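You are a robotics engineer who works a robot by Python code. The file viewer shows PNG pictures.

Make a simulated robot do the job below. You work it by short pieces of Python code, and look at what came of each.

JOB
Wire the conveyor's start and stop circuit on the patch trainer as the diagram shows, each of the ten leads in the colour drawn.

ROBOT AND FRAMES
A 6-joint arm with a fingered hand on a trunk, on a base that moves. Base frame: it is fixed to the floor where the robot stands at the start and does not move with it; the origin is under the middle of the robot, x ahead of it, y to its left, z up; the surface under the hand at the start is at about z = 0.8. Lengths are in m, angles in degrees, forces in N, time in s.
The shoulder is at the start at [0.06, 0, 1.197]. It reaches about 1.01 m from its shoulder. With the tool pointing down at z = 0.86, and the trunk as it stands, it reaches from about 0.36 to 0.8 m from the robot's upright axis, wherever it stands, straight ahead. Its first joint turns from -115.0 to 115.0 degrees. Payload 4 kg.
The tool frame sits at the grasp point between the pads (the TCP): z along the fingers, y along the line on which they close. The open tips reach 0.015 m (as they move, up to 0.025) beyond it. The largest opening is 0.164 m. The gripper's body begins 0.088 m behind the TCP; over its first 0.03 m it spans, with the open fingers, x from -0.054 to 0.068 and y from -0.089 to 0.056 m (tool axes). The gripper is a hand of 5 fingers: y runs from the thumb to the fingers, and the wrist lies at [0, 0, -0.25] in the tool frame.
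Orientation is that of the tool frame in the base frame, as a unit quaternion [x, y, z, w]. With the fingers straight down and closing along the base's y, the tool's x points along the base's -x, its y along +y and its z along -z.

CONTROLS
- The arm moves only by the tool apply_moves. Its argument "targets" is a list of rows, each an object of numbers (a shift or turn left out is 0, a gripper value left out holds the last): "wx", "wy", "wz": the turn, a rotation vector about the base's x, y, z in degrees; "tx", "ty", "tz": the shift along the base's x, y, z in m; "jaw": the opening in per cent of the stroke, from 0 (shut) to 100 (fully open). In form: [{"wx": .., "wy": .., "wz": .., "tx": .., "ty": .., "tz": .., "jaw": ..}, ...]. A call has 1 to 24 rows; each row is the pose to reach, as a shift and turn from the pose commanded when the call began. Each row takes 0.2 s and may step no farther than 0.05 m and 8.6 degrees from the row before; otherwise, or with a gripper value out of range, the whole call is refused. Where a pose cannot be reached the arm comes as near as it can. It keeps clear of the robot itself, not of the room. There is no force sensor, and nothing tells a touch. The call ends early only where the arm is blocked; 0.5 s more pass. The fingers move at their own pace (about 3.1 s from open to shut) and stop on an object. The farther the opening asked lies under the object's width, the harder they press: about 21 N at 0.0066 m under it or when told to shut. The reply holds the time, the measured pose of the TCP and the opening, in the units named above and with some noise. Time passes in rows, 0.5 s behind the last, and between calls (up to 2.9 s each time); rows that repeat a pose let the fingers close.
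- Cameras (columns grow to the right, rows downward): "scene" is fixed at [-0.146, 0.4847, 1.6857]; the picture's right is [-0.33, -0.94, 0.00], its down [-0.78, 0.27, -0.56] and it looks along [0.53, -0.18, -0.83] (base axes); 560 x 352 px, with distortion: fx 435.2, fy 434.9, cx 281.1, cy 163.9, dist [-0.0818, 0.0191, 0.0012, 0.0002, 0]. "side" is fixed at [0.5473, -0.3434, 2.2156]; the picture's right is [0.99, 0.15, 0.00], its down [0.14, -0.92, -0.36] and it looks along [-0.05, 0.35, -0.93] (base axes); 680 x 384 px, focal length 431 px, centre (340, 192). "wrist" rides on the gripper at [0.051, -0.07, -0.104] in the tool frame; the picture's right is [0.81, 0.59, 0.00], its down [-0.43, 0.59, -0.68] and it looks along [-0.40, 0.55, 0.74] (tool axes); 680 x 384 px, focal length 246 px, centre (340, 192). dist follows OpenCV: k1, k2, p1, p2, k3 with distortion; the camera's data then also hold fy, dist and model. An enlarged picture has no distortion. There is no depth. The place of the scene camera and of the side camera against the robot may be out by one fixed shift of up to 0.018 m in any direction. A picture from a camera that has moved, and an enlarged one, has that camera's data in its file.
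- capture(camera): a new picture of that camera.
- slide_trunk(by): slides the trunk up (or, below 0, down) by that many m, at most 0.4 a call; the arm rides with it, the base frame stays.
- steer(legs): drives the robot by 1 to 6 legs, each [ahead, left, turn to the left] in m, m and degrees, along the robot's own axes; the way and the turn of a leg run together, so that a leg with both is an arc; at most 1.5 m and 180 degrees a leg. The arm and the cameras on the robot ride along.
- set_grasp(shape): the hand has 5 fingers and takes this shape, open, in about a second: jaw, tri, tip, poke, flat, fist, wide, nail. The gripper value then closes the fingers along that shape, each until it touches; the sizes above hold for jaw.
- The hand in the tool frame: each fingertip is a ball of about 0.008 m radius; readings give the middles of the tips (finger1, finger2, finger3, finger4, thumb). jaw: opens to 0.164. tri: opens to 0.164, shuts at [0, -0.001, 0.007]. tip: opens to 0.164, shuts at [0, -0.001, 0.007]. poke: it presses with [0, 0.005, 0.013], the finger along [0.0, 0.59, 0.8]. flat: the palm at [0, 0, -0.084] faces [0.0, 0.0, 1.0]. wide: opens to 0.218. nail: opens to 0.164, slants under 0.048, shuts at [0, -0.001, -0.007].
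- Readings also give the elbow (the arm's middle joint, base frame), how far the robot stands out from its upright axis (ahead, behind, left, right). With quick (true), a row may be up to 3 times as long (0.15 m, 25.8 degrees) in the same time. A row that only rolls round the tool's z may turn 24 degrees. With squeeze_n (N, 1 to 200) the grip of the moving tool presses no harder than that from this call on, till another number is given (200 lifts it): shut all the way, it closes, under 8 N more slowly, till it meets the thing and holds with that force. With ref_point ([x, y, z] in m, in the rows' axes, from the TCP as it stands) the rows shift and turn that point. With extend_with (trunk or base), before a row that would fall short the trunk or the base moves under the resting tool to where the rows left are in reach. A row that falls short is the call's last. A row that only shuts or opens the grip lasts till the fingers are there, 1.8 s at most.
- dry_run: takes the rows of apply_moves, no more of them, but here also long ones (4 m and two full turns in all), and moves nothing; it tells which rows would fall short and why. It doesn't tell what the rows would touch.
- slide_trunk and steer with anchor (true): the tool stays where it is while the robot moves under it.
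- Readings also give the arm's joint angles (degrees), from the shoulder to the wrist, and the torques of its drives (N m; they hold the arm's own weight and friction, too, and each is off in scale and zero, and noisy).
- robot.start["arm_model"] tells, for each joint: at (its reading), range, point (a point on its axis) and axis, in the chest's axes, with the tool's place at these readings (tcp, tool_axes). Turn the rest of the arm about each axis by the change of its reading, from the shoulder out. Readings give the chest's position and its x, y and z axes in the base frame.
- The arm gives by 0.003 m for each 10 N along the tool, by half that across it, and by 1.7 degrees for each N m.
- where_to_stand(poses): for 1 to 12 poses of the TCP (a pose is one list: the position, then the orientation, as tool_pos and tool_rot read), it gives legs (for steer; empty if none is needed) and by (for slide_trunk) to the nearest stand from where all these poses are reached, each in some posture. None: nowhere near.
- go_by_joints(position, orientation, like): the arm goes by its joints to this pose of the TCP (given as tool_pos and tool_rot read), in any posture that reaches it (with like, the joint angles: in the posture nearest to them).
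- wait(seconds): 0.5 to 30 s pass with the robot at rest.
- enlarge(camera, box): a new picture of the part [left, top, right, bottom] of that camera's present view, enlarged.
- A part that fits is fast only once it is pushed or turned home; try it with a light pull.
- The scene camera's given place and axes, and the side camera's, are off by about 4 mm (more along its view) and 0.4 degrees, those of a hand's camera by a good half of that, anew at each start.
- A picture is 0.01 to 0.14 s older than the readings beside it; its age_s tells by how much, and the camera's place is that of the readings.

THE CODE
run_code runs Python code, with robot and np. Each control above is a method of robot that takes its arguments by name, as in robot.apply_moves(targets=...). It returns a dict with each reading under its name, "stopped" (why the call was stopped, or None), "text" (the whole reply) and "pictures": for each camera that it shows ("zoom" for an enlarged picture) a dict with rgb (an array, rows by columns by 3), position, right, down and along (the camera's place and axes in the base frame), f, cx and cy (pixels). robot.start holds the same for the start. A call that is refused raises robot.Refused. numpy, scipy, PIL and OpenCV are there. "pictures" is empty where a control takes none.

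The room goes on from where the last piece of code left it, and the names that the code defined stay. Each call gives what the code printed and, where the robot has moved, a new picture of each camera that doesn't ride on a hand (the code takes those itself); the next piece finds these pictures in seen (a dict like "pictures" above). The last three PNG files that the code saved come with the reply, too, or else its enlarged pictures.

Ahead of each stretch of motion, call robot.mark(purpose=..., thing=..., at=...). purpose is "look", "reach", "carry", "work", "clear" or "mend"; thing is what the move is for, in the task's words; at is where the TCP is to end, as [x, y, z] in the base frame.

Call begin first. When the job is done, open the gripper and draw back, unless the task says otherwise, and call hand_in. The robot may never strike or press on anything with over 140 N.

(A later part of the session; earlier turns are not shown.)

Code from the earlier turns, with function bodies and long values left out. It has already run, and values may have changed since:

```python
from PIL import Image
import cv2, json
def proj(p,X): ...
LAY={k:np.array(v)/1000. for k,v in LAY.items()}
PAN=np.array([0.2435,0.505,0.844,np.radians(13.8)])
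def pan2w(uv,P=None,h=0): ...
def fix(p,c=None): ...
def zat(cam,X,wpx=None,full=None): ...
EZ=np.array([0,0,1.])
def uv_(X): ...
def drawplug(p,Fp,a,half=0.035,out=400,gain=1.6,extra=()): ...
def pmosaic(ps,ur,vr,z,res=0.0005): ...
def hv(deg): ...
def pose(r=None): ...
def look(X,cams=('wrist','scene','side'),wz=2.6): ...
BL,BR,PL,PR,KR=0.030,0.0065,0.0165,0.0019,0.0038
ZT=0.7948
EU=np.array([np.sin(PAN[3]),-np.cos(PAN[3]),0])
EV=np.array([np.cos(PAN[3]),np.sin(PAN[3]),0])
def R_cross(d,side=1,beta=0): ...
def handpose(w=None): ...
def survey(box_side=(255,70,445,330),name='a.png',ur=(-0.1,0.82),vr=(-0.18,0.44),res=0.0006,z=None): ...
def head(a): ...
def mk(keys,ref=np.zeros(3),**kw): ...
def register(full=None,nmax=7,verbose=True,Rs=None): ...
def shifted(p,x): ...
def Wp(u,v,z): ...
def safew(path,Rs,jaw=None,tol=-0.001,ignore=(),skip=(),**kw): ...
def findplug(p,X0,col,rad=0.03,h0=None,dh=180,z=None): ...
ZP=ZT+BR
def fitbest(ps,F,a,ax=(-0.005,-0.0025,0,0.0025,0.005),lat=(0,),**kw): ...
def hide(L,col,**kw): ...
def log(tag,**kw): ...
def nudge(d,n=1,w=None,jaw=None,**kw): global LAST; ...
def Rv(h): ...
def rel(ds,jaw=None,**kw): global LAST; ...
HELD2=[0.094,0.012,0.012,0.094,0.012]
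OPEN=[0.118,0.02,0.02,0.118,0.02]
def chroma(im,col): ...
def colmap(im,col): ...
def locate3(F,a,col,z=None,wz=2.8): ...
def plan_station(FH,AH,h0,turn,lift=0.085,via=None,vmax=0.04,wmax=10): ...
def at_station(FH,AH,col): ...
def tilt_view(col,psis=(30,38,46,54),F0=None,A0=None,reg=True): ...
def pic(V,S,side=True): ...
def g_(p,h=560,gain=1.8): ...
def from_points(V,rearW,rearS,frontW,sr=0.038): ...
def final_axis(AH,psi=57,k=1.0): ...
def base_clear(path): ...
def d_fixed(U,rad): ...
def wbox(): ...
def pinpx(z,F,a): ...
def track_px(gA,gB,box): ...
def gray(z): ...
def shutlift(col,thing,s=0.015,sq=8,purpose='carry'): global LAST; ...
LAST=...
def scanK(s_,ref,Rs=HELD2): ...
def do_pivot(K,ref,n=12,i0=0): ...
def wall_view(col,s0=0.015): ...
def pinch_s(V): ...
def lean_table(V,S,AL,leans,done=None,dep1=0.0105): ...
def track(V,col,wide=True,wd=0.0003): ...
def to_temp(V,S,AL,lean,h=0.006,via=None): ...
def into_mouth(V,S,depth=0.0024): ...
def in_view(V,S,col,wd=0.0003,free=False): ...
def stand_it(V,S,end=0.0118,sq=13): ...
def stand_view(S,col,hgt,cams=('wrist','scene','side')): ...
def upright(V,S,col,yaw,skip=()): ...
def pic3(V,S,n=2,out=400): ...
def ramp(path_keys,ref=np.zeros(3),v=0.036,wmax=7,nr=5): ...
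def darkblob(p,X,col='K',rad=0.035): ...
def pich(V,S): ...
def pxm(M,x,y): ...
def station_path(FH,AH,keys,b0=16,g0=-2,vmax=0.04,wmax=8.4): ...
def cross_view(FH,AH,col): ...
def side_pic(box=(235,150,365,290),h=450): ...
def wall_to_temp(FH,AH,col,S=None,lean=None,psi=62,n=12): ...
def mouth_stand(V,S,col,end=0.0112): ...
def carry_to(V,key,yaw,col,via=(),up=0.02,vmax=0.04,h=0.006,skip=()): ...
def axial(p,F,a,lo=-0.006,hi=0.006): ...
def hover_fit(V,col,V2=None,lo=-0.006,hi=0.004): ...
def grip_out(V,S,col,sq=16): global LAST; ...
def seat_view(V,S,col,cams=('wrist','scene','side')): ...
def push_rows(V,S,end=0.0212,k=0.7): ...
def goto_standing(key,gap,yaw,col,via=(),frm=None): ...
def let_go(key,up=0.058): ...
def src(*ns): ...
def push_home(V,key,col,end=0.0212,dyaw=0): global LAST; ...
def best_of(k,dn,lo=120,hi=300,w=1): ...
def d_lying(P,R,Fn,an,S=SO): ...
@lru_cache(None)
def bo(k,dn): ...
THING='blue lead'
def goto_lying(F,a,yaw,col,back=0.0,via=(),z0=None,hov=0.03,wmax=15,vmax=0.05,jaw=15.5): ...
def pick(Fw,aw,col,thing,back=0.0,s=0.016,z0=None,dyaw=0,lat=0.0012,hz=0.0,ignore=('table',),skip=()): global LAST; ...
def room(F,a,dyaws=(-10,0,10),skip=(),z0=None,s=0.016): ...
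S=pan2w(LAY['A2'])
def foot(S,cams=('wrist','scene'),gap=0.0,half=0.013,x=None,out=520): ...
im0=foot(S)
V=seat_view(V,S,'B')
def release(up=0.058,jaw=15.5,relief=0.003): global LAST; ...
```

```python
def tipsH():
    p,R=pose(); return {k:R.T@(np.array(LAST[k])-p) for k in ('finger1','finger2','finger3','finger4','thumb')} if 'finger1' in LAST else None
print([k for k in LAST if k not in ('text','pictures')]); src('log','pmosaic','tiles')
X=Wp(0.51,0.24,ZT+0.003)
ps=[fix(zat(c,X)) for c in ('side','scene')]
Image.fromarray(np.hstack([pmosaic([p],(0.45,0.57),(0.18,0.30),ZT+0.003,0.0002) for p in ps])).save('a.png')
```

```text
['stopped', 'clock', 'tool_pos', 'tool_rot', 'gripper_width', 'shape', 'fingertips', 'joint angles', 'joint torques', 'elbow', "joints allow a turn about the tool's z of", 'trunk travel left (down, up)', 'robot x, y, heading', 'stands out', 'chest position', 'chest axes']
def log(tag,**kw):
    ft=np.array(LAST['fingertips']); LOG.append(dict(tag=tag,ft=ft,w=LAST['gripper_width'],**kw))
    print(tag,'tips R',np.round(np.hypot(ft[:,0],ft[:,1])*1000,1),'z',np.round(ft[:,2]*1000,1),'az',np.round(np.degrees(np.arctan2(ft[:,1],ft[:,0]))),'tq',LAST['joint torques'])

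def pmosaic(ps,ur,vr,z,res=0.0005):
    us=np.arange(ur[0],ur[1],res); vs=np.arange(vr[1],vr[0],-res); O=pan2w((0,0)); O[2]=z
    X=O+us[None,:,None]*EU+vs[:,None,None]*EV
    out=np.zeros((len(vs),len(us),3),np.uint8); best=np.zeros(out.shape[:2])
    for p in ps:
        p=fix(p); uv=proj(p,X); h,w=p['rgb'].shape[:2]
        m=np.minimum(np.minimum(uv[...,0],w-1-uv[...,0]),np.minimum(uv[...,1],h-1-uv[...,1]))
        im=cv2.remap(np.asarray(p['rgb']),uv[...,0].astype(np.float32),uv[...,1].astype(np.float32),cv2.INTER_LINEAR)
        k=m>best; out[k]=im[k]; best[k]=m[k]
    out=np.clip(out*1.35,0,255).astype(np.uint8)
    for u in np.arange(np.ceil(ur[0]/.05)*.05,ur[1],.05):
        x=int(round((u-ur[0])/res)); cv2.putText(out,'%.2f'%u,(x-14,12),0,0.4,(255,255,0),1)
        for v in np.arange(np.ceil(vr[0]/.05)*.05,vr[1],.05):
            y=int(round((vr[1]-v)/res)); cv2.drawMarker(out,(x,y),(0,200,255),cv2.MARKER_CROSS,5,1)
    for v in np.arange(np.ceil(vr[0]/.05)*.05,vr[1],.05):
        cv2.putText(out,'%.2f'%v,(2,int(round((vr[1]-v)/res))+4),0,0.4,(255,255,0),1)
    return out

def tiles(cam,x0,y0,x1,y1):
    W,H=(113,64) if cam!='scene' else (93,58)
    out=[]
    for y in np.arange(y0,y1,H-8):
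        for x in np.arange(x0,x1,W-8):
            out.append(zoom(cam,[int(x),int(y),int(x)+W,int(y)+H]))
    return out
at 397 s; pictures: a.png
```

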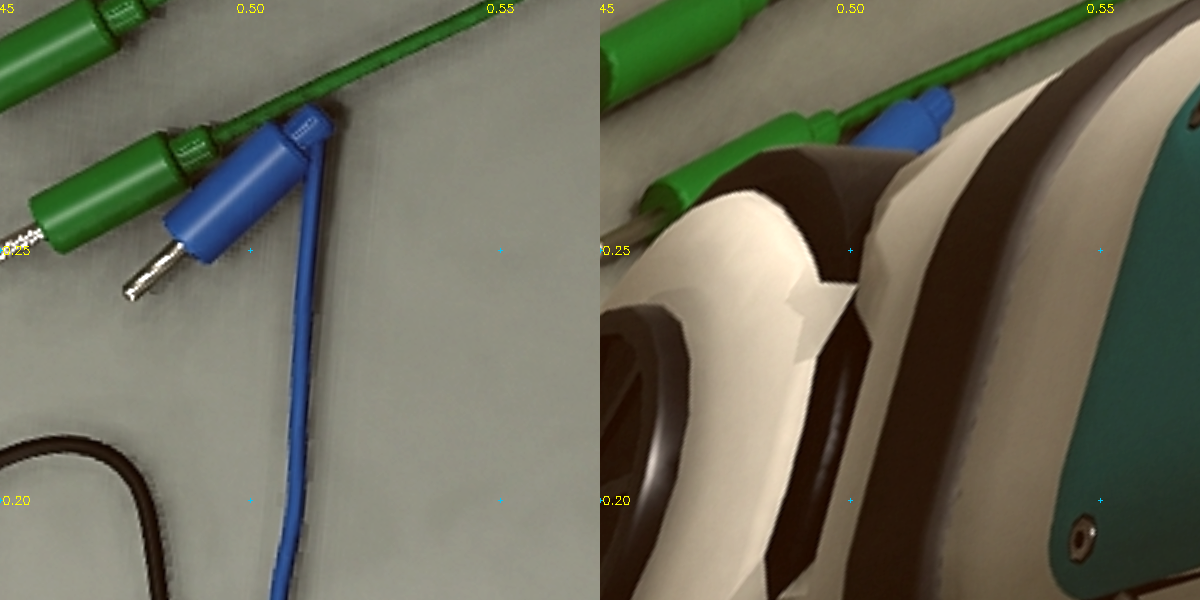

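```python
ft=np.array(LAST['fingertips']); print(np.round(ft*1000,1)); F4=ft[3].copy(); F1_=ft[0].copy()
Rd=R_cross(hv(140),1,-14); P1=Wp(0.5108,0.237,ZT+0.0113)
robot.mark(purpose='reach',thing=THING+': put a fingertip on its cord',at=list(map(float,P1-Rd@F4)))
ph,R=handpose(); T0=ph+R@F4; print(uv_(T0))
keys=[(Wp(0.43,0.02,PAN[2]+0.09),R_cross(hv(165),1,-3)),(Wp(0.495,0.18,PAN[2]+0.05),R_cross(hv(147),1,-11)),(P1+0.03*EZ,Rd),(P1+0.008*EZ,Rd)]
if safew(mk(keys,F4,vmax=0.04,wmax=8,vend=0.2),OPEN,jaw=15.5):
    ph,R=handpose(); T=ph+R@np.array(LAST['fingertips'])[3]; print('tip',np.round(uv_(T),4),T[2]-ZT)
    ims=[]
    for c in ('side','scene'):
        p=fix(zat(c,P1)); im=(255*np.clip(p['rgb']/255.*1.5,0,1)**0.8).astype(np.uint8)
        for X,cc in ((T,(255,0,255)),(Wp(0.5108,0.237,ZT+0.002),(0,255,255))): cv2.drawMarker(im,tuple(int(round(x)) for x in proj(p,X)),cc,cv2.MARKER_CROSS,7,1)
        ims.append(Image.fromarray(im))
    ims[0].save('a.png'); ims[1].save('b.png'); Image.fromarray(robot.capture(camera='wrist')['pictures']['wrist']['rgb']).save('c.png')
```

```text
[[ 113.   -36.5  -10.5]
 [  13.9   16.7   -7. ]
 [ -12.7   17.    -7. ]
 [-108.3  -34.7   -6. ]
 [  -0.4  -20.2   -6.8]]
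[ 0.3775 -0.0795  0.9189]
rows 14 joint margin 10 chest 0.121 step 11 min q5 25 end [20. 74. 47. 16. 55. 11.] {'table': 14, 'A2': 24}
t 401.4 err mm [ 0.7 -3.5  2.2] deg 0.57 width 0.0255 q [20.3, 72.4, 0.0, 49.2, 15.8, 54.6, 11.1]
tip [0.5121 0.237  0.8163] 0.02091869768498089
at 401 s; pictures: scene, side, a.png, b.png, c.png
```

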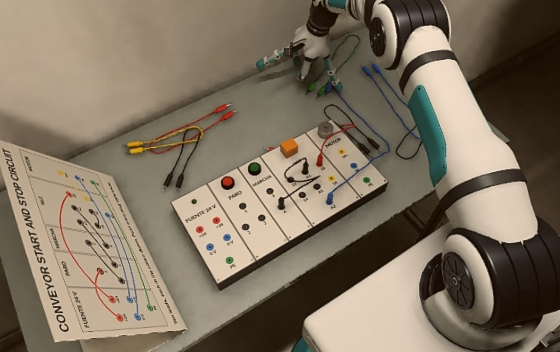

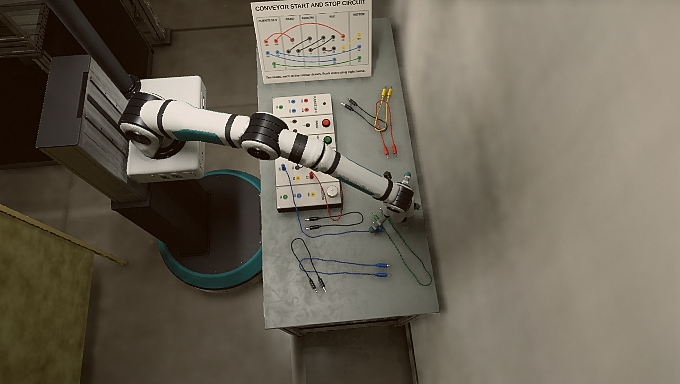

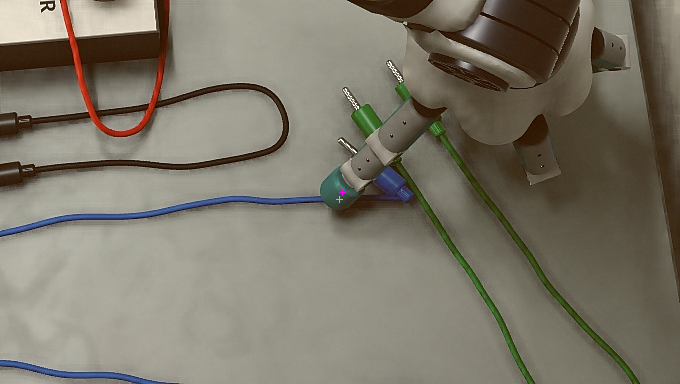

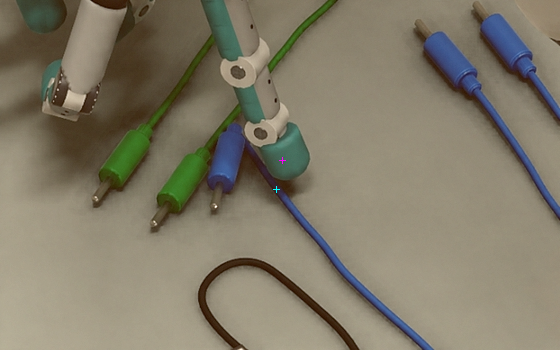

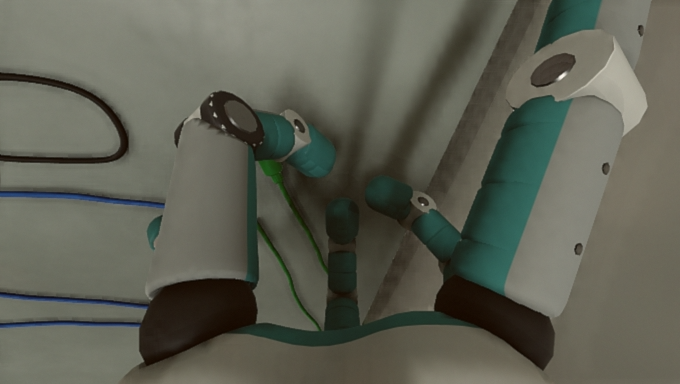

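```python
robot.mark(purpose='work',thing=THING+': draw its plug clear of the green lead',at=list(map(float,pose()[0]+0.078*EU-0.117*EV-0.012*EZ)))
dz=-0.0128*EZ
pts=[(0,-0.004),(0.001,-0.014),(0.006,-0.03),(0.017,-0.047),(0.03,-0.063),(0.044,-0.079),(0.058,-0.095),(0.07,-0.108),(0.078,-0.117)]
rel([dz*0.55,dz*0.9,dz]+[dz+u*EU+v*EV for u,v in pts])
ph,R=handpose(); T=ph+R@np.array(LAST['fingertips'])[3]; print('tip',np.round(uv_(T),4),T[2]-ZT,LAST['joint torques'])
e=robot.enlarge(camera='scene',box=[290,50,440,160])['pictures']['zoom']['rgb']; e2=robot.enlarge(camera='side',box=[280,175,430,290])['pictures']['zoom']['rgb']
Image.fromarray(e).save('b.png'); Image.fromarray(e2).save('c.png')
```

```text
t 404.3 width 0.0257 
tip [0.5921 0.1138 0.8056] 0.010167402296454853 [0.05, -25.76, -0.96, -5.65, 0.11, 0.08, 0.09]
at 405 s; pictures: scene, side, b.png, c.png
```

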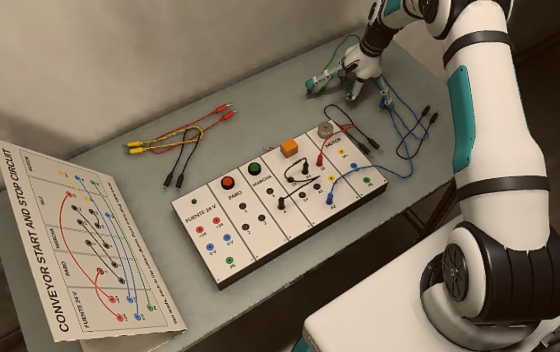

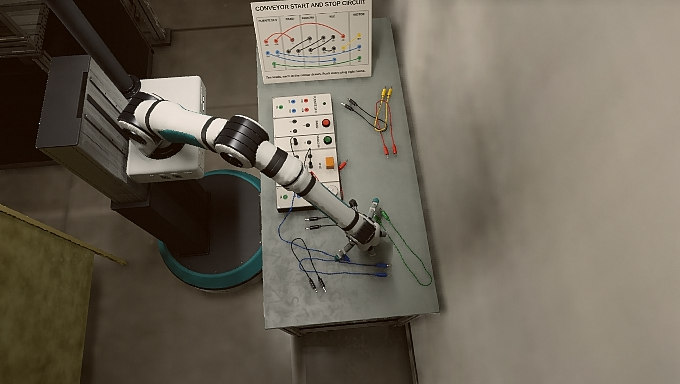

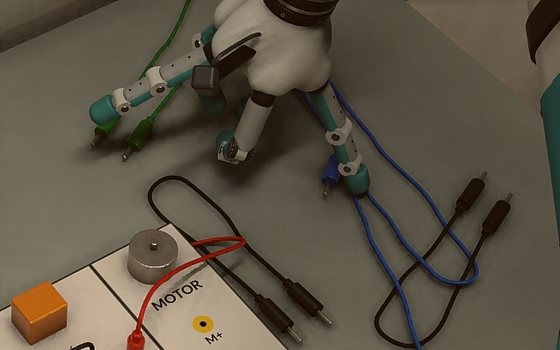

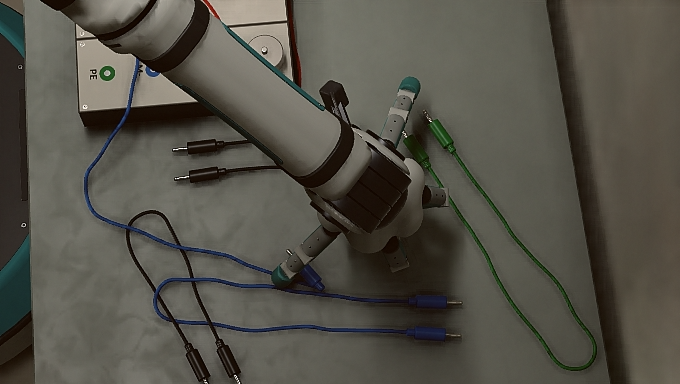

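```python
ph,R=handpose(); T=ph+R@F4; T[2]=ZT+0.0085; D=0.056*hv(128)
robot.mark(purpose='work',thing=THING+': draw its plug clear of the other leads',at=list(map(float,T+D-R_cross(hv(176),1,-14)@F4)))
keys=[(T+D*t,R_cross(hv(140+36*t),1,-14)) for t in (0.5,1)]
if safew(mk(keys,F4,vmax=0.012,wmax=6,vend=0.5,vstart=0.5),OPEN,jaw=15.5,ignore=('table',)):
    ph,R=handpose(); T=ph+R@np.array(LAST['fingertips'])[3]; print('tip',np.round(uv_(T),4),T[2]-ZT,LAST['joint torques'])
    e=robot.enlarge(camera='scene',box=[290,50,440,160])['pictures']['zoom']['rgb']; e2=robot.enlarge(camera='side',box=[280,175,430,290])['pictures']['zoom']['rgb']
    Image.fromarray(e).save('b.png'); Image.fromarray(e2).save('c.png')
```

```text
rows 9 joint margin 31 chest 0.308 step 4 min q5 44 end [ 24.  61.  76.  17.  50. -33.] {'table': 1}
t 406.8 err mm [1.6 3.  0.2] deg 0.56 width 0.0257 q [24.5, 60.0, 0.0, 76.3, 17.6, 50.0, -33.2]
tip [0.5626 0.1614 0.8064] 0.01102862373655189 [-0.67, -26.6, -1.08, -5.49, 0.33, 0.24, 0.09]
at 407 s; pictures: scene, side, b.png, c.png
```

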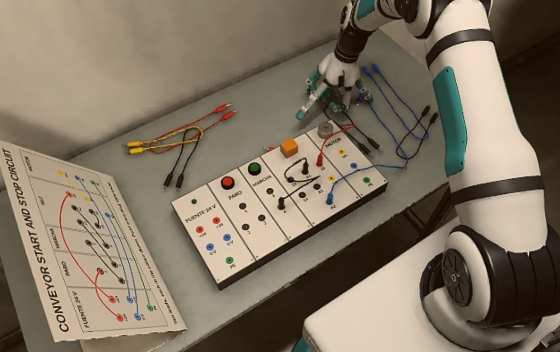

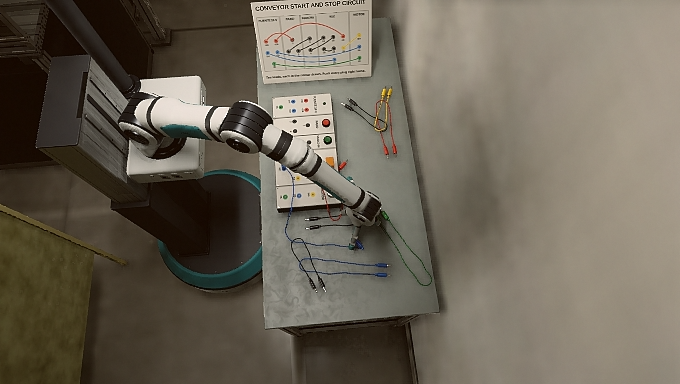

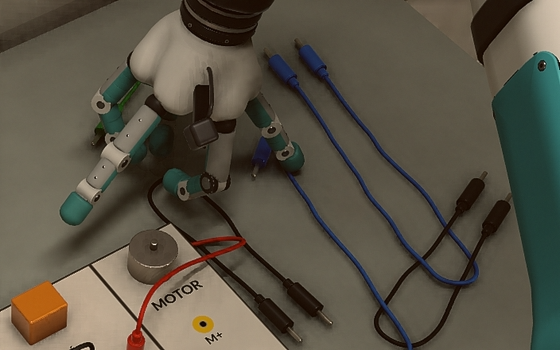

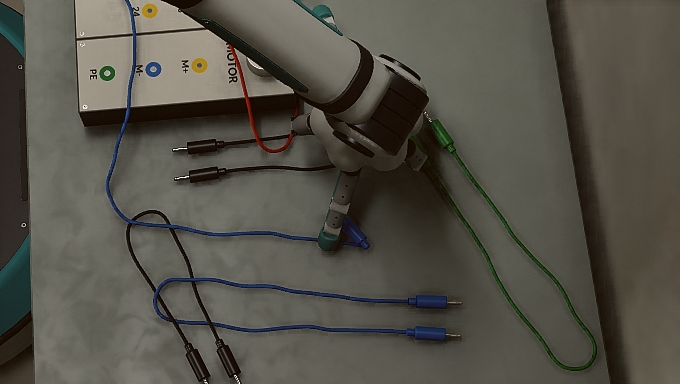

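```python
C=Wp(0.552,0.186,ZT); robot.mark(purpose='reach',thing=THING,at=list(map(float,C)))
ph,R=handpose()
keys=[(ph+0.018*EZ+0.004*EU,R_cross(hv(177),1,-12)),(C+0.046*EZ-0.03*EU,R_cross(hv(190),1,-4)),(C+0.034*EZ,Rv(196))]
if safew(mk(keys,vmax=0.03,wmax=7,vend=0.3),OPEN,jaw=18.5,ignore=('table',)):
    L=hide(look(C+BR*EZ,('wrist','scene'),wz=2.4),'B'); c=findplug(L[0],C+BR*EZ,'B',0.015,216,20,ZP); print(c[2])
    Fw,aw,im=locate3(c[0],c[1],'B')
    Image.fromarray(np.hstack([im,pmosaic([L[0]],(0.51,0.60),(0.14,0.23),ZT+0.003,0.0002)[:450,:450],pmosaic([L[1]],(0.51,0.60),(0.14,0.23),ZT+0.003,0.0002)[:450,:450]])).save('a.png'); print(np.round(np.array(LAST['fingertips'])*1000,1))
```

```text
rows 7 joint margin 31 chest 0.314 step 4 min q5 45 end [ 28.  60.  75.   0.  45. -44.] {'motor': 10, 'panel': 12, 'table': 16}
t 408.7 err mm [-2.1  0.3 -0.2] deg 0.64 width 0.03 q [28.1, 59.1, 0.0, 75.9, 0.1, 45.2, -43.7]
0.5394889116287231
wrist [0.5409 0.1786] heading -144 (39, 41) against the fixed cameras, mm [-0.2 -0.1 -0. ]
[[ 113.   -36.5  -10.5]
 [  13.8   18.9   -7.1]
 [ -15.8   19.4   -6.3]
 [-113.8  -37.2  -10.3]
 [  -0.1  -22.2   -7.4]]
at 409 s; pictures: scene, side, a.png
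```

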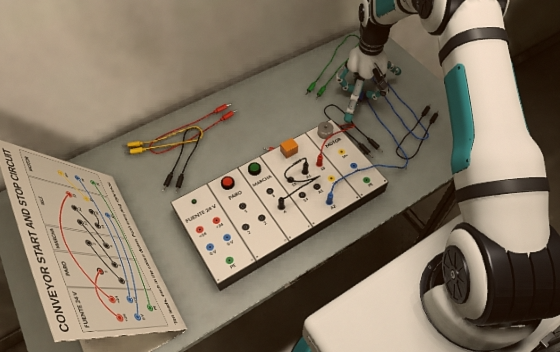

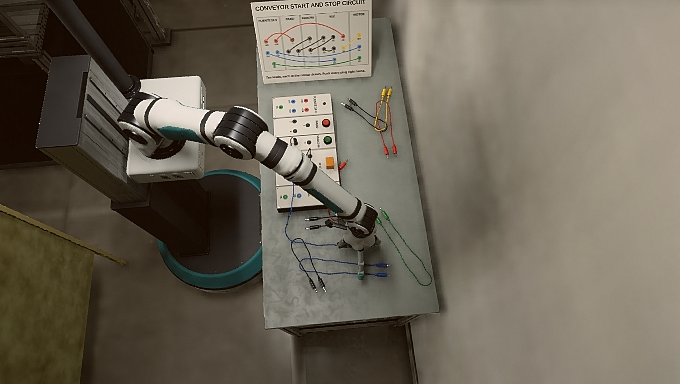

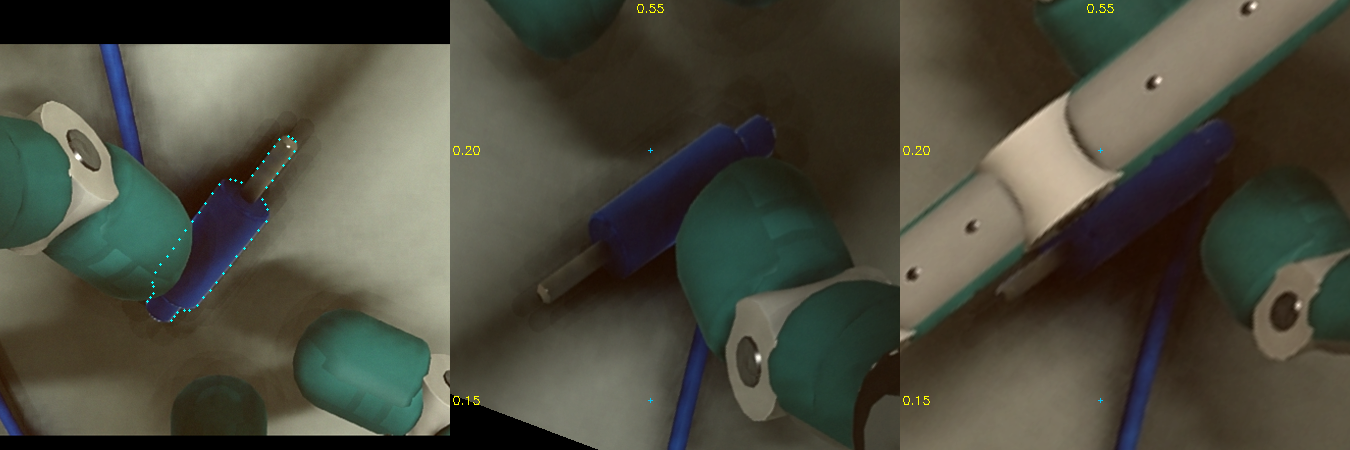

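```python
def pick(Fw,aw,col,thing,back=0.0,s=0.016,z0=None,dyaw=0,lat=0.0012,hz=0.0,ignore=('table',),skip=(),jaw=15.5):
    global LAST
    z0=ZT if z0 is None else z0; tq=LAST['joint torques']
    Rp=R_cross(hv(head(aw)+dyaw),1); P0=Fw-s*aw+lat*Rp[:,1]; P0[2]=z0+hz
    robot.mark(purpose='reach',thing=thing,at=list(map(float,P0)))
    if back: keys=[(P0-back*aw+0.012*EZ,Rp),(P0-(back-0.005)*aw+0.005*EZ,Rp),(P0-0.004*aw+0.0047*EZ,Rp),(P0,Rp)]
    else: keys=[(P0+0.013*EZ,Rp),(P0,Rp)]
    if not safew(mk(keys,vmax=0.011,wmax=5,vend=0.25),OPEN,jaw=jaw,tol=-0.003,skip=skip,ignore=ignore): return None
    ph,R=handpose(); print('hand over surface %.1f'%((ph[2]-z0)*1000),np.round((ph-P0)*1000,1),'torques',tq[1:4],LAST['joint torques'][1:4])
    L=hide(look(Fw-0.012*aw,('wrist',),wz=2.8),col,ph=ph,R=R)
    F2,a2,q=fitbest(L,Fw,aw,ax=(-0.003,0,0.003),lat=(-0.002,0,0.002),flat=True,z=z0+BR); fh=R.T@(F2-ph); print('plug in hand before shutting',np.round(fh*1000,1),'heading %.0f'%head(a2),q)
    return drawplug(L[0],F2,a2,0.05,450,2.0),fh,R.T@a2,q
o=pick(Fw,aw,'B',THING,dyaw=-4,lat=-0.0045,jaw=24,s=0.0165,hz=-0.0005); print(np.round(np.array(LAST['fingertips'])*1000,1))
p=fix(zat('scene',Fw)); Image.fromarray(np.hstack([o[0],pmosaic([p],(0.51,0.60),(0.13,0.22),ZT+0.003,0.0002)[:450,:450]])).save('a.png')
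```

```text
rows 8 joint margin 36 chest 0.309 step 5 min q5 43 end [ 28.  64.  73.   0.  43. -61.] {'table': -5}
t 410.5 err mm [ 1.8 -1.9  2.4] deg 0.13 width 0.0384 q [28.6, 63.3, 0.0, 73.2, 0.0, 43.5, -61.0]
hand over surface 1.0 [ 0.7 -0.8  1.5] torques [-27.23, -0.91, -6.08] [-25.5, -0.93, -5.86]
plug in hand before shutting [18.   3.6 -5.5] heading -143 (43, 47)
[[ 113.   -36.5  -10.5]
 [  15.    21.8   -7.1]
 [ -15.8   21.9   -7.1]
 [-113.8  -37.2  -10.3]
 [   0.4  -27.3   -7.9]]
at 411 s; pictures: scene, side, a.png
```

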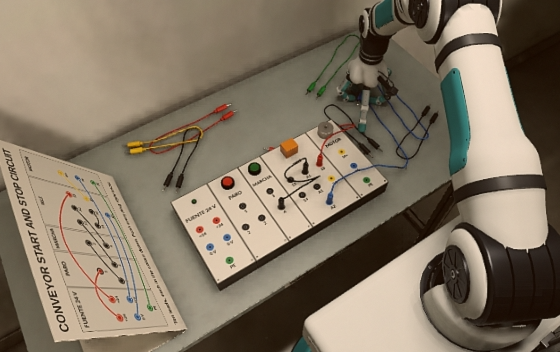

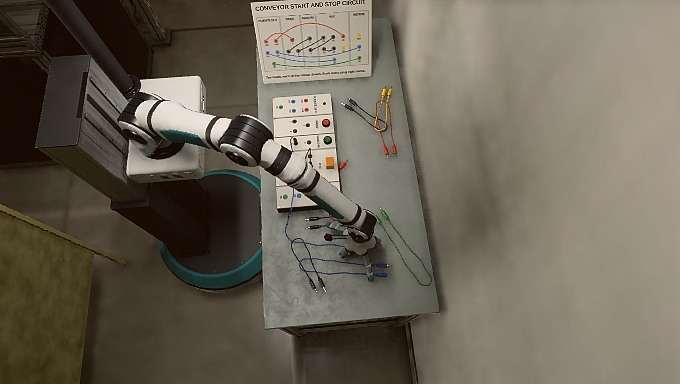

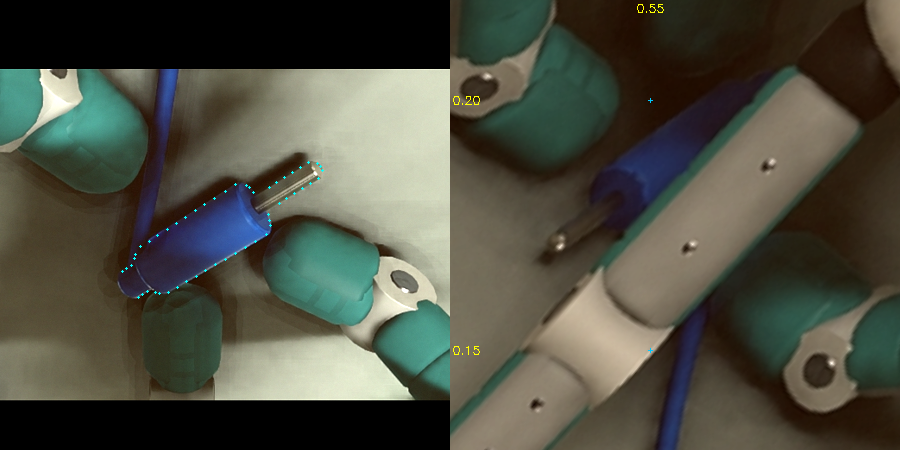

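```python
def shutlift(col,thing,s=0.015,sq=8,purpose='carry',pre=None):
    global LAST
    if pre is None: rows=[{'jaw':0}]
    else: r=dict(tx=float(pre[0]),ty=float(pre[1]),tz=float(pre[2])); rows=[dict(r,jaw=float(LAST['gripper_width']/0.00164)-3),dict(r,jaw=0)]
    LAST=robot.apply_moves(targets=rows,squeeze_n=3); print('shut',LAST['gripper_width'],LAST['clock'])
    if not 0.009<LAST['gripper_width']<0.0155: print('look first'); return None,None,zat('wrist',handpose()[0],240)['rgb']
    robot.mark(purpose=purpose,thing=thing,at=list(map(float,Wp(0.45,-0.0675,PAN[2]+0.004))))
    LAST=robot.apply_moves(targets=[{'tz':0.004,'jaw':0},{'tz':0.011,'jaw':0},{'tz':0.020,'jaw':0},{'tz':0.028,'jaw':0}],squeeze_n=sq); log('lifted'); print(LAST['gripper_width'])
    return cross_view(np.array([s,-0.0015,-0.005]),np.array([1.,0,0]),col)
FH,AH,im=shutlift('B',THING,0.016,pre=0.002*aw-0.001*EZ); Image.fromarray(im).save('a.png')
```

```text
shut 0.0372 411.5
look first
at 413 s; pictures: scene, side, a.png
```

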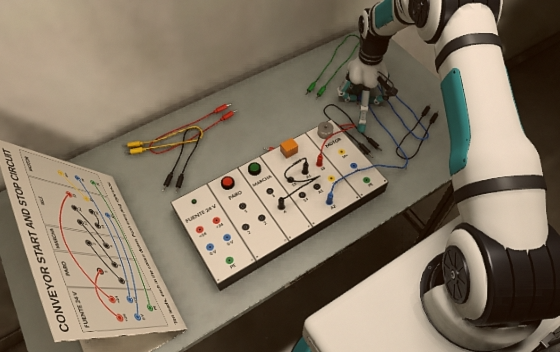

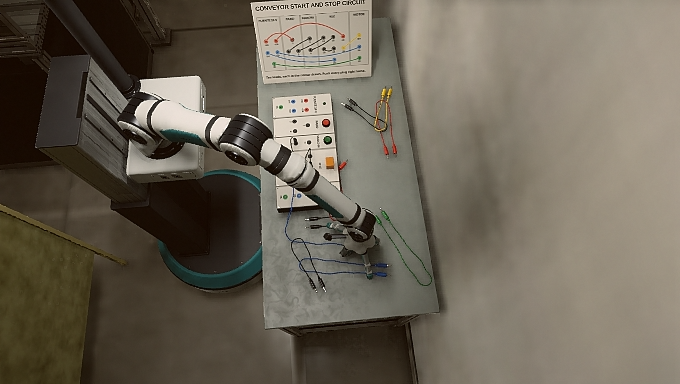

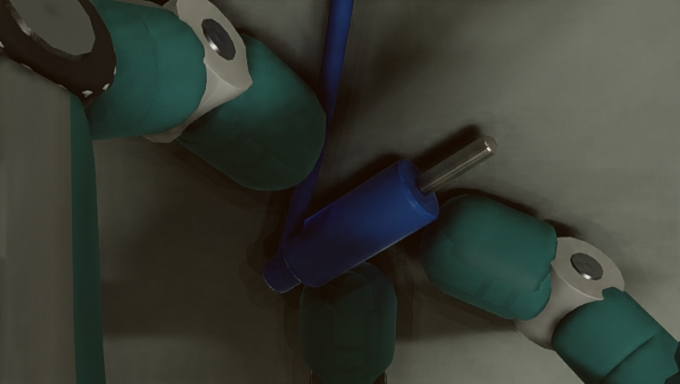

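```python
LAST2=LAST; ph,R=handpose(); ft=np.array(LAST['fingertips']); print(np.round(ft*1000,1)); print('tip centres over table',np.round(((ft@R.T+ph)[:,2]-ZT)*1000,1),'hand',(ph[2]-ZT)*1000,LAST['joint torques']); print(LAST['text'])
```

```text
[[ 109.9  -35.7   -7.7]
 [  14.8   19.6   -7.5]
 [ -15.5   21.3   -7.9]
 [-107.8  -35.7   -7.4]
 [   0.   -24.9   -7.6]]
tip centres over table [9.5 8.3 8.6 7.9 8.7] hand 0.8872058846352004 [-0.93, -26.21, -1.17, -4.88, 0.0, -0.19, 0.1]
clock: 411.5
tool_pos: [0.5599, 0.0223, 0.8012]
tool_rot: [0.375, 0.927, -0.002, -0.004]
gripper_width: 0.0372
shape: nail
fingertips: [[0.1099, -0.0357, -0.0077], [0.0148, 0.0196, -0.0075], [-0.0155, 0.0213, -0.0079], [-0.1078, -0.0357, -0.0074], [0.0, -0.0249, -0.0076]]
joint angles: [28.4, 63.2, 0.0, 73.6, -0.1, 43.5, -60.8]
joint torques: [-0.93, -26.21, -1.17, -4.88, 0.0, -0.19, 0.1]
elbow: [0.2634, 0.0983, 1.3212]
joints allow a turn about the tool's z of: [230.0, -110.0]
trunk travel left (down, up): [-0.723, 0.267]
robot x, y, heading: [-0.1099, 0.1707, 13.8]
stands out: [0.701, 0.338, 0.308, 0.426]
chest position: [-0.1127, 0.1705, 1.1951]
chest axes: [[0.9718, 0.2356, -0.0017], [-0.2356, 0.9718, 0.0003], [0.0017, 0.0001, 1.0]]
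at 415 s; pictures: none, as the robot has not moved
```

```python
r=robot.capture(camera='wrist'); print({k:r[k] for k in r if k in('clock','gripper_width','fingertips')}); Image.fromarray(zat('wrist',handpose()[0],240)['rgb']).save('a.png')
```

```text
{}
at 419 s; pictures: a.png
```

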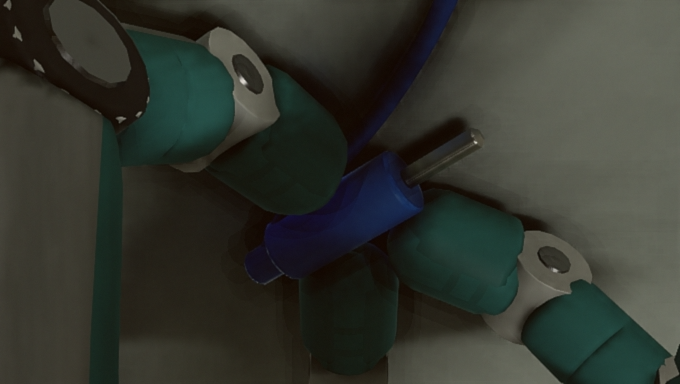

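```python
LAST=robot.apply_moves(targets=[{'tz':0.0007,'jaw':0},{'tz':0.0007,'jaw':0}],squeeze_n=5); log('shut'); print(LAST['gripper_width'])
im0=zat('wrist',handpose()[0],240)['rgb']; Image.fromarray(im0).save('b.png')
if 0.009<LAST['gripper_width']<0.0145:
    robot.mark(purpose='carry',thing=THING,at=list(map(float,Wp(0.45,-0.0675,PAN[2]+0.004))))
    LAST=robot.apply_moves(targets=[{'tz':0.004,'jaw':0},{'tz':0.011,'jaw':0},{'tz':0.022,'jaw':0},{'tz':0.034,'jaw':0}],squeeze_n=8); log('lifted'); print(LAST['gripper_width'])
    FH,AH,im=cross_view(np.array([0.015,-0.0015,-0.005]),np.array([1.,0,0]),'B'); Image.fromarray(im).save('a.png')
```

```text
shut tips R [114.7  14.7  15.3 110.3  15.2] z [-6.8 -9.1 -9.4 -5.5 -8.4] az [ -18.   52.  127. -162.  -91.] tq [-0.67, -24.44, -1.18, -4.37, 0.25, -0.22, 0.09]
0.0168
at 422 s; pictures: scene, side, b.png
```

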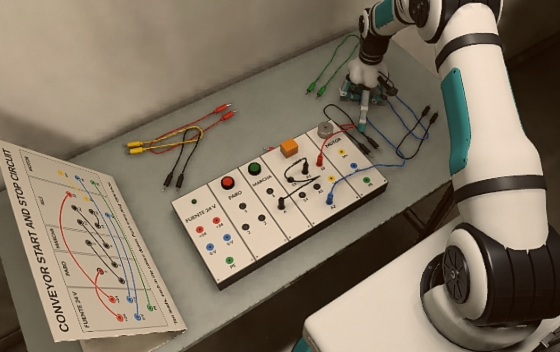

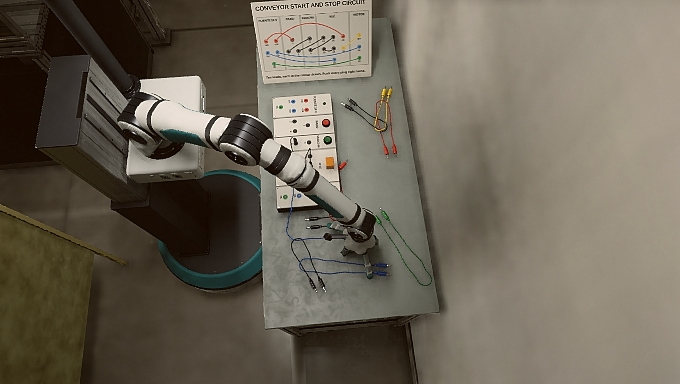

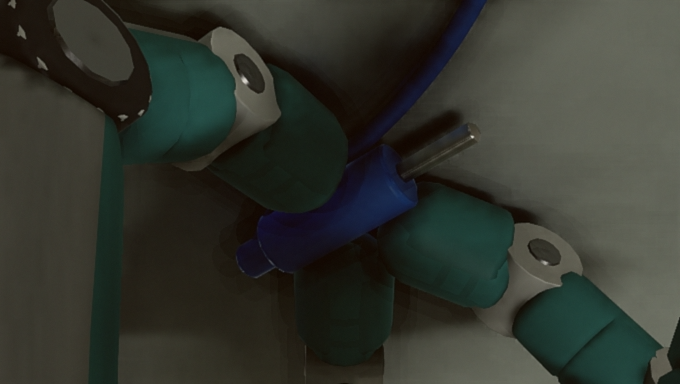

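```python
robot.mark(purpose='carry',thing=THING,at=list(map(float,Wp(0.45,-0.0675,PAN[2]+0.004))))
LAST=robot.apply_moves(targets=[{'tz':z,'jaw':0} for z in (0.001,0.0025,0.005,0.011,0.022,0.034)],squeeze_n=7); log('lifted'); print(LAST['gripper_width'])
FH,AH,im=cross_view(np.array([0.015,-0.0015,-0.005]),np.array([1.,0,0]),'B'); Image.fromarray(im).save('a.png')
```

```text
lifted tips R [100.   14.   12.6  95.7  14.6] z [ 2.2 -9.  -8.5  5.1 -7.1] az [ -18.   53.  120. -162.  -93.] tq [-0.5, -27.05, -1.11, -5.95, 0.01, 0.03, 0.06]
0.0129
front [14.7 -1.3 -6.1] axis [ 0.998 -0.036 -0.049] psi -3 (39, 43) ['T s=14.9 d=14.0', 'f2 s=6.6 d=12.6', 'f3 s=21.3 d=11.9'] off chord 2.6 | tip [0.5297 0.165 ] -5.8 over panel tilt 92.8
at 424 s; pictures: scene, side, a.png
```

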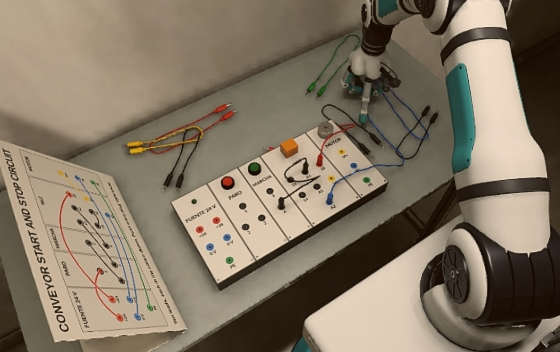

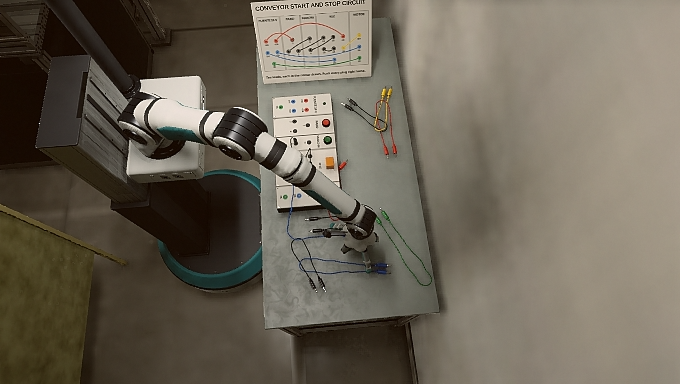

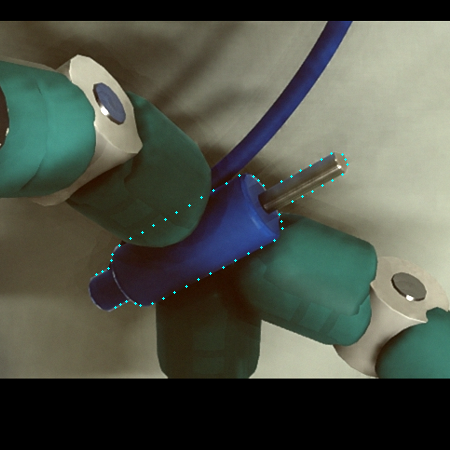

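```python
keys=[(Wp(0.562,0.2,ZT+0.14),R_cross(hv(205),1,2)),(Wp(0.575,0.2,ZT+0.27),R_cross(hv(195),1,6))]
if safew(mk(keys,vmax=0.036,wmax=8,vend=0.3,vstart=0.4),HELD2,jaw=0,squeeze_n=7):
    FH,AH,im=cross_view(FH,AH,'B'); log('up')
    e=robot.enlarge(camera='scene',box=[280,20,460,220])['pictures']['zoom']['rgb']
    Image.fromarray(im).save('a.png'); Image.fromarray(e).save('b.png'); Image.fromarray(robot.capture(camera='wrist')['pictures']['wrist']['rgb']).save('c.png')
```

```text
rows 9 joint margin 19 chest 0.315 step 3 min q5 45 end [ 28.  40.  74.  -5.  62. -41.] {}
t 426.1 err mm [-0.9 -0.   2. ] deg 0.57 width 0.0128 q [27.7, 39.4, 0.0, 73.5, -4.8, 63.1, -41.4]
front [14.2 -0.8 -5.5] axis [ 0.999 -0.032 -0.04 ] psi -2 (36, 41) ['T s=14.0 d=13.7', 'f2 s=6.0 d=12.4', 'f3 s=20.7 d=11.7'] off chord 3.5 | tip [0.5458 0.1901] 228.7 over panel tilt 86.4
up tips R [100.   14.   12.6  93.4  13.7] z [ 2.2 -9.  -8.5  5.2 -7.9] az [ -18.   53.  120. -162.  -91.] tq [-0.01, -25.18, -1.28, -7.7, -0.14, -0.11, 0.03]
at 428 s; pictures: scene, side, a.png, b.png, c.png
```

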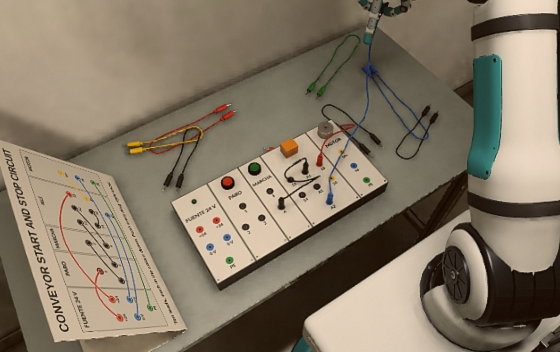

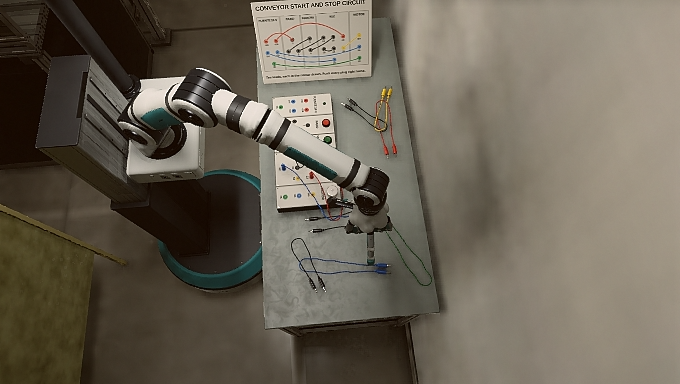

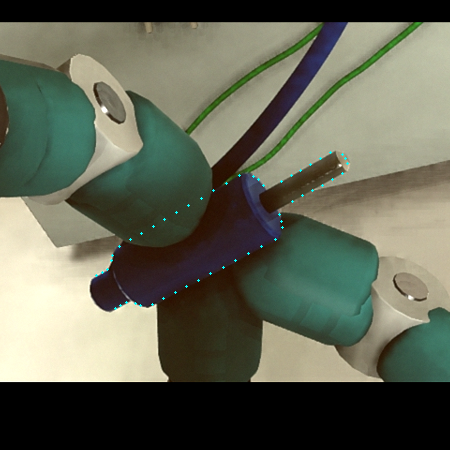

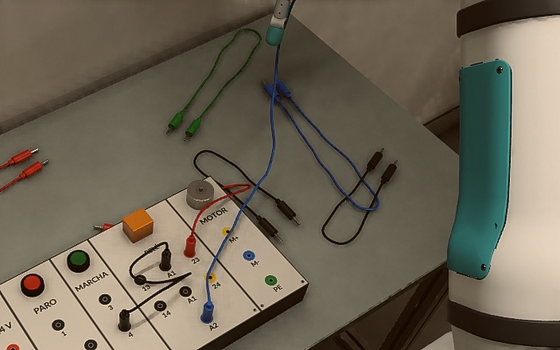

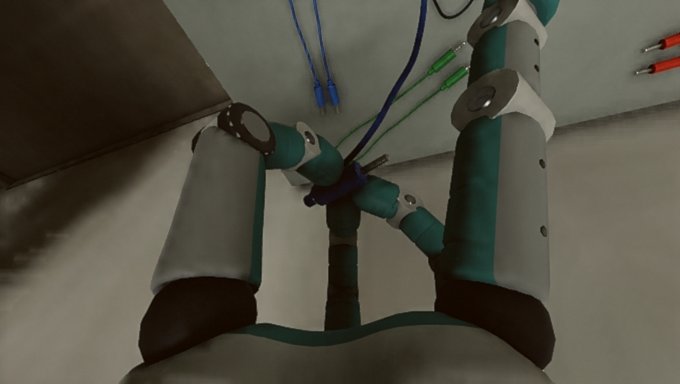

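```python
path,K,ref=station_path(FH,AH,[(0.59,0.14,ZT+0.17,190,7),(0.575,0.05,ZT+0.115,186,8),(0.535,-0.04,0.895,183,10)])
if safew(path,HELD2,jaw=0,squeeze_n=8):
    FH,AH,im,x=at_station(FH,AH,'B'); log('station'); Image.fromarray(im).save('a.png')
    e=robot.enlarge(camera='scene',box=[300,100,460,230])['pictures']['zoom']['rgb']; Image.fromarray(e).save('b.png'); Image.fromarray(robot.capture(camera='wrist')['pictures']['wrist']['rgb']).save('c.png')
```

```text
rows 14 joint margin 9 chest 0.109 step 31 min q5 12 end [ 24.  33. 138. -87.  14.  62.] {'panel': 5, 'table': 3}
t 431.1 err mm [ 1.9 -2.1 -1. ] deg 0.17 width 0.0114 q [23.9, 31.7, 0.0, 137.9, -82.5, 13.8, 57.6]
front [14.  -1.  -4.8] axis [ 1.    -0.023 -0.01 ] psi -1 (39, 43) ['T s=12.9 d=13.6', 'f2 s=8.3 d=12.3', 'f3 s=20.6 d=12.1'] off chord 3.3 | tip [ 0.4221 -0.0675] -5.6 over panel tilt 74.6
no sockets seen
tip [ 0.4221 -0.0675] 5.6 under the top
station tips R [100.   12.6  12.6  93.4  14.1] z [ 2.2 -7.7 -8.5  5.2 -7.3] az [ -18.   62.  120. -162.  -87.] tq [0.14, -17.04, -0.99, -1.55, 0.04, 0.13, -0.02]
at 431 s; pictures: scene, side, a.png, b.png, c.png
```

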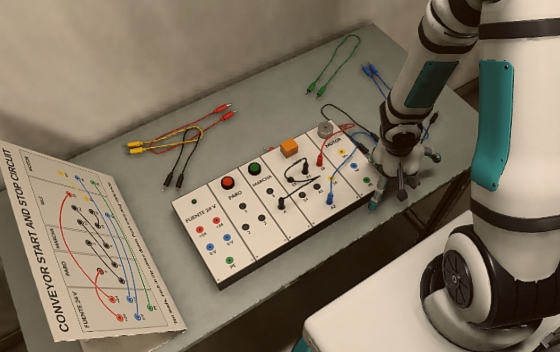

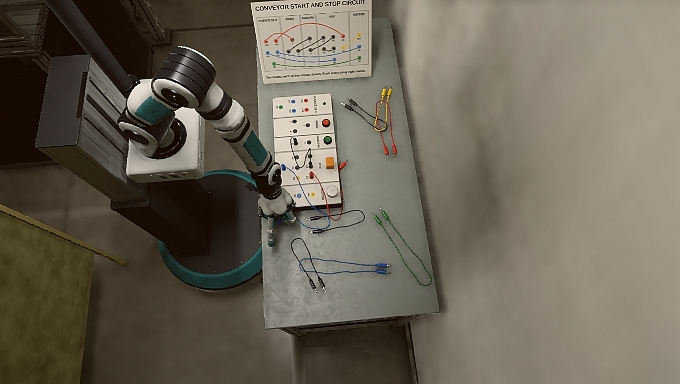

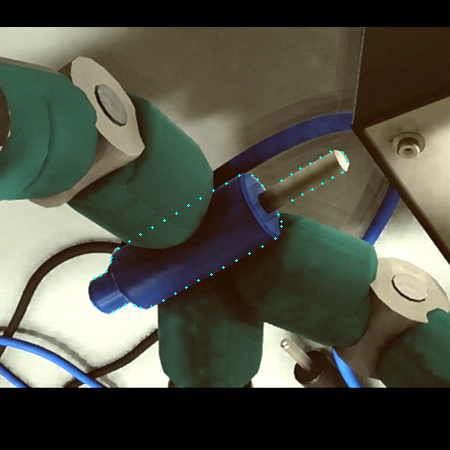

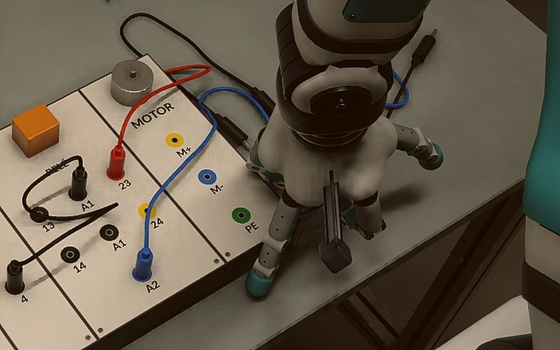

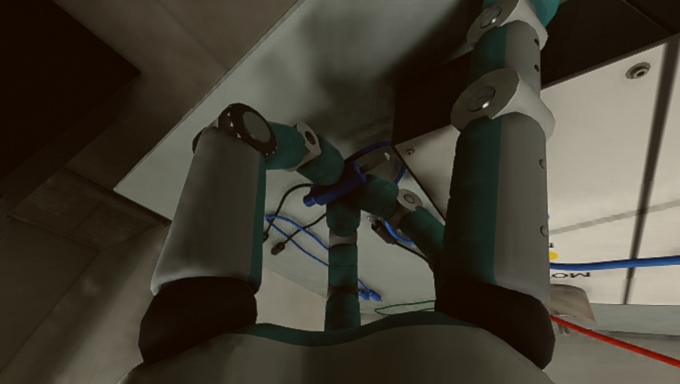

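```python
V=wall_to_temp(FH,AH,'B'); log('hover')
```

```text
rows 9 joint margin 9 chest 0.113 step 11 min q5 11 end [ 27.  29. 137. -26.  12.  -2.] {'panel': 2, 'table': 3}
t 433.4 err mm [0.  1.8 1.4] deg 0.43 width 0.0108 q [26.4, 27.9, 0.0, 137.2, -26.3, 12.5, -0.8]
wrist tied to ['PEm', '24'] shift [-0.6 -0.5  0.7] [ 0.02 -0.01 -0.02] rms 0.1
front [7.1 0.9 9.4] axis [0.64  0.128 0.758] psi 49 (16, 18) ['T s=19.1 d=12.6', 'f2 s=13.1 d=15.4', 'f3 s=22.1 d=12.7'] off chord 2.2 | tip [ 0.4161 -0.0643] -9.5 over panel tilt 34.5
191.57330066580332 tool x -159 tilt 12 jm 5 {'panel': 7, 'table': 10}
rows 9 joint margin 3 chest 0.106 step 20 min q5 13 end [  2.  28. 143. -87.  28.  63.] {'panel': 9, 'table': 26}
t 436.2 err mm [ 0.5 -0.2 -1.6] deg 0.33 width 0.008 q [2.2, 27.1, 0.0, 143.4, -85.6, 27.4, 60.9]
wrist tied to ['PEm', '14', '13'] shift [-1.2  1.1 -0.1] [0.04 0.01 0.03] rms 0.2
front [7.5 1.  6.9] axis [0.711 0.153 0.686] psi 43 (22, 22) ['T s=17.3 d=12.1', 'f2 s=9.9 d=13.5', 'f3 s=18.7 d=14.4'] off chord 2.4 | tip [ 0.3692 -0.0536] 8.4 over panel tilt 18.6
hover tips R [107.7  10.5  14.8 104.1  12.3] z [-1.5 -8.2 -6.4  0.5 -7.7] az [ -18.   50.  124. -162.  -89.] tq [-0.18, -14.5, -1.38, -1.63, -0.11, 0.49, 0.11]
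at 436 s; pictures: scene, side, a.png
```

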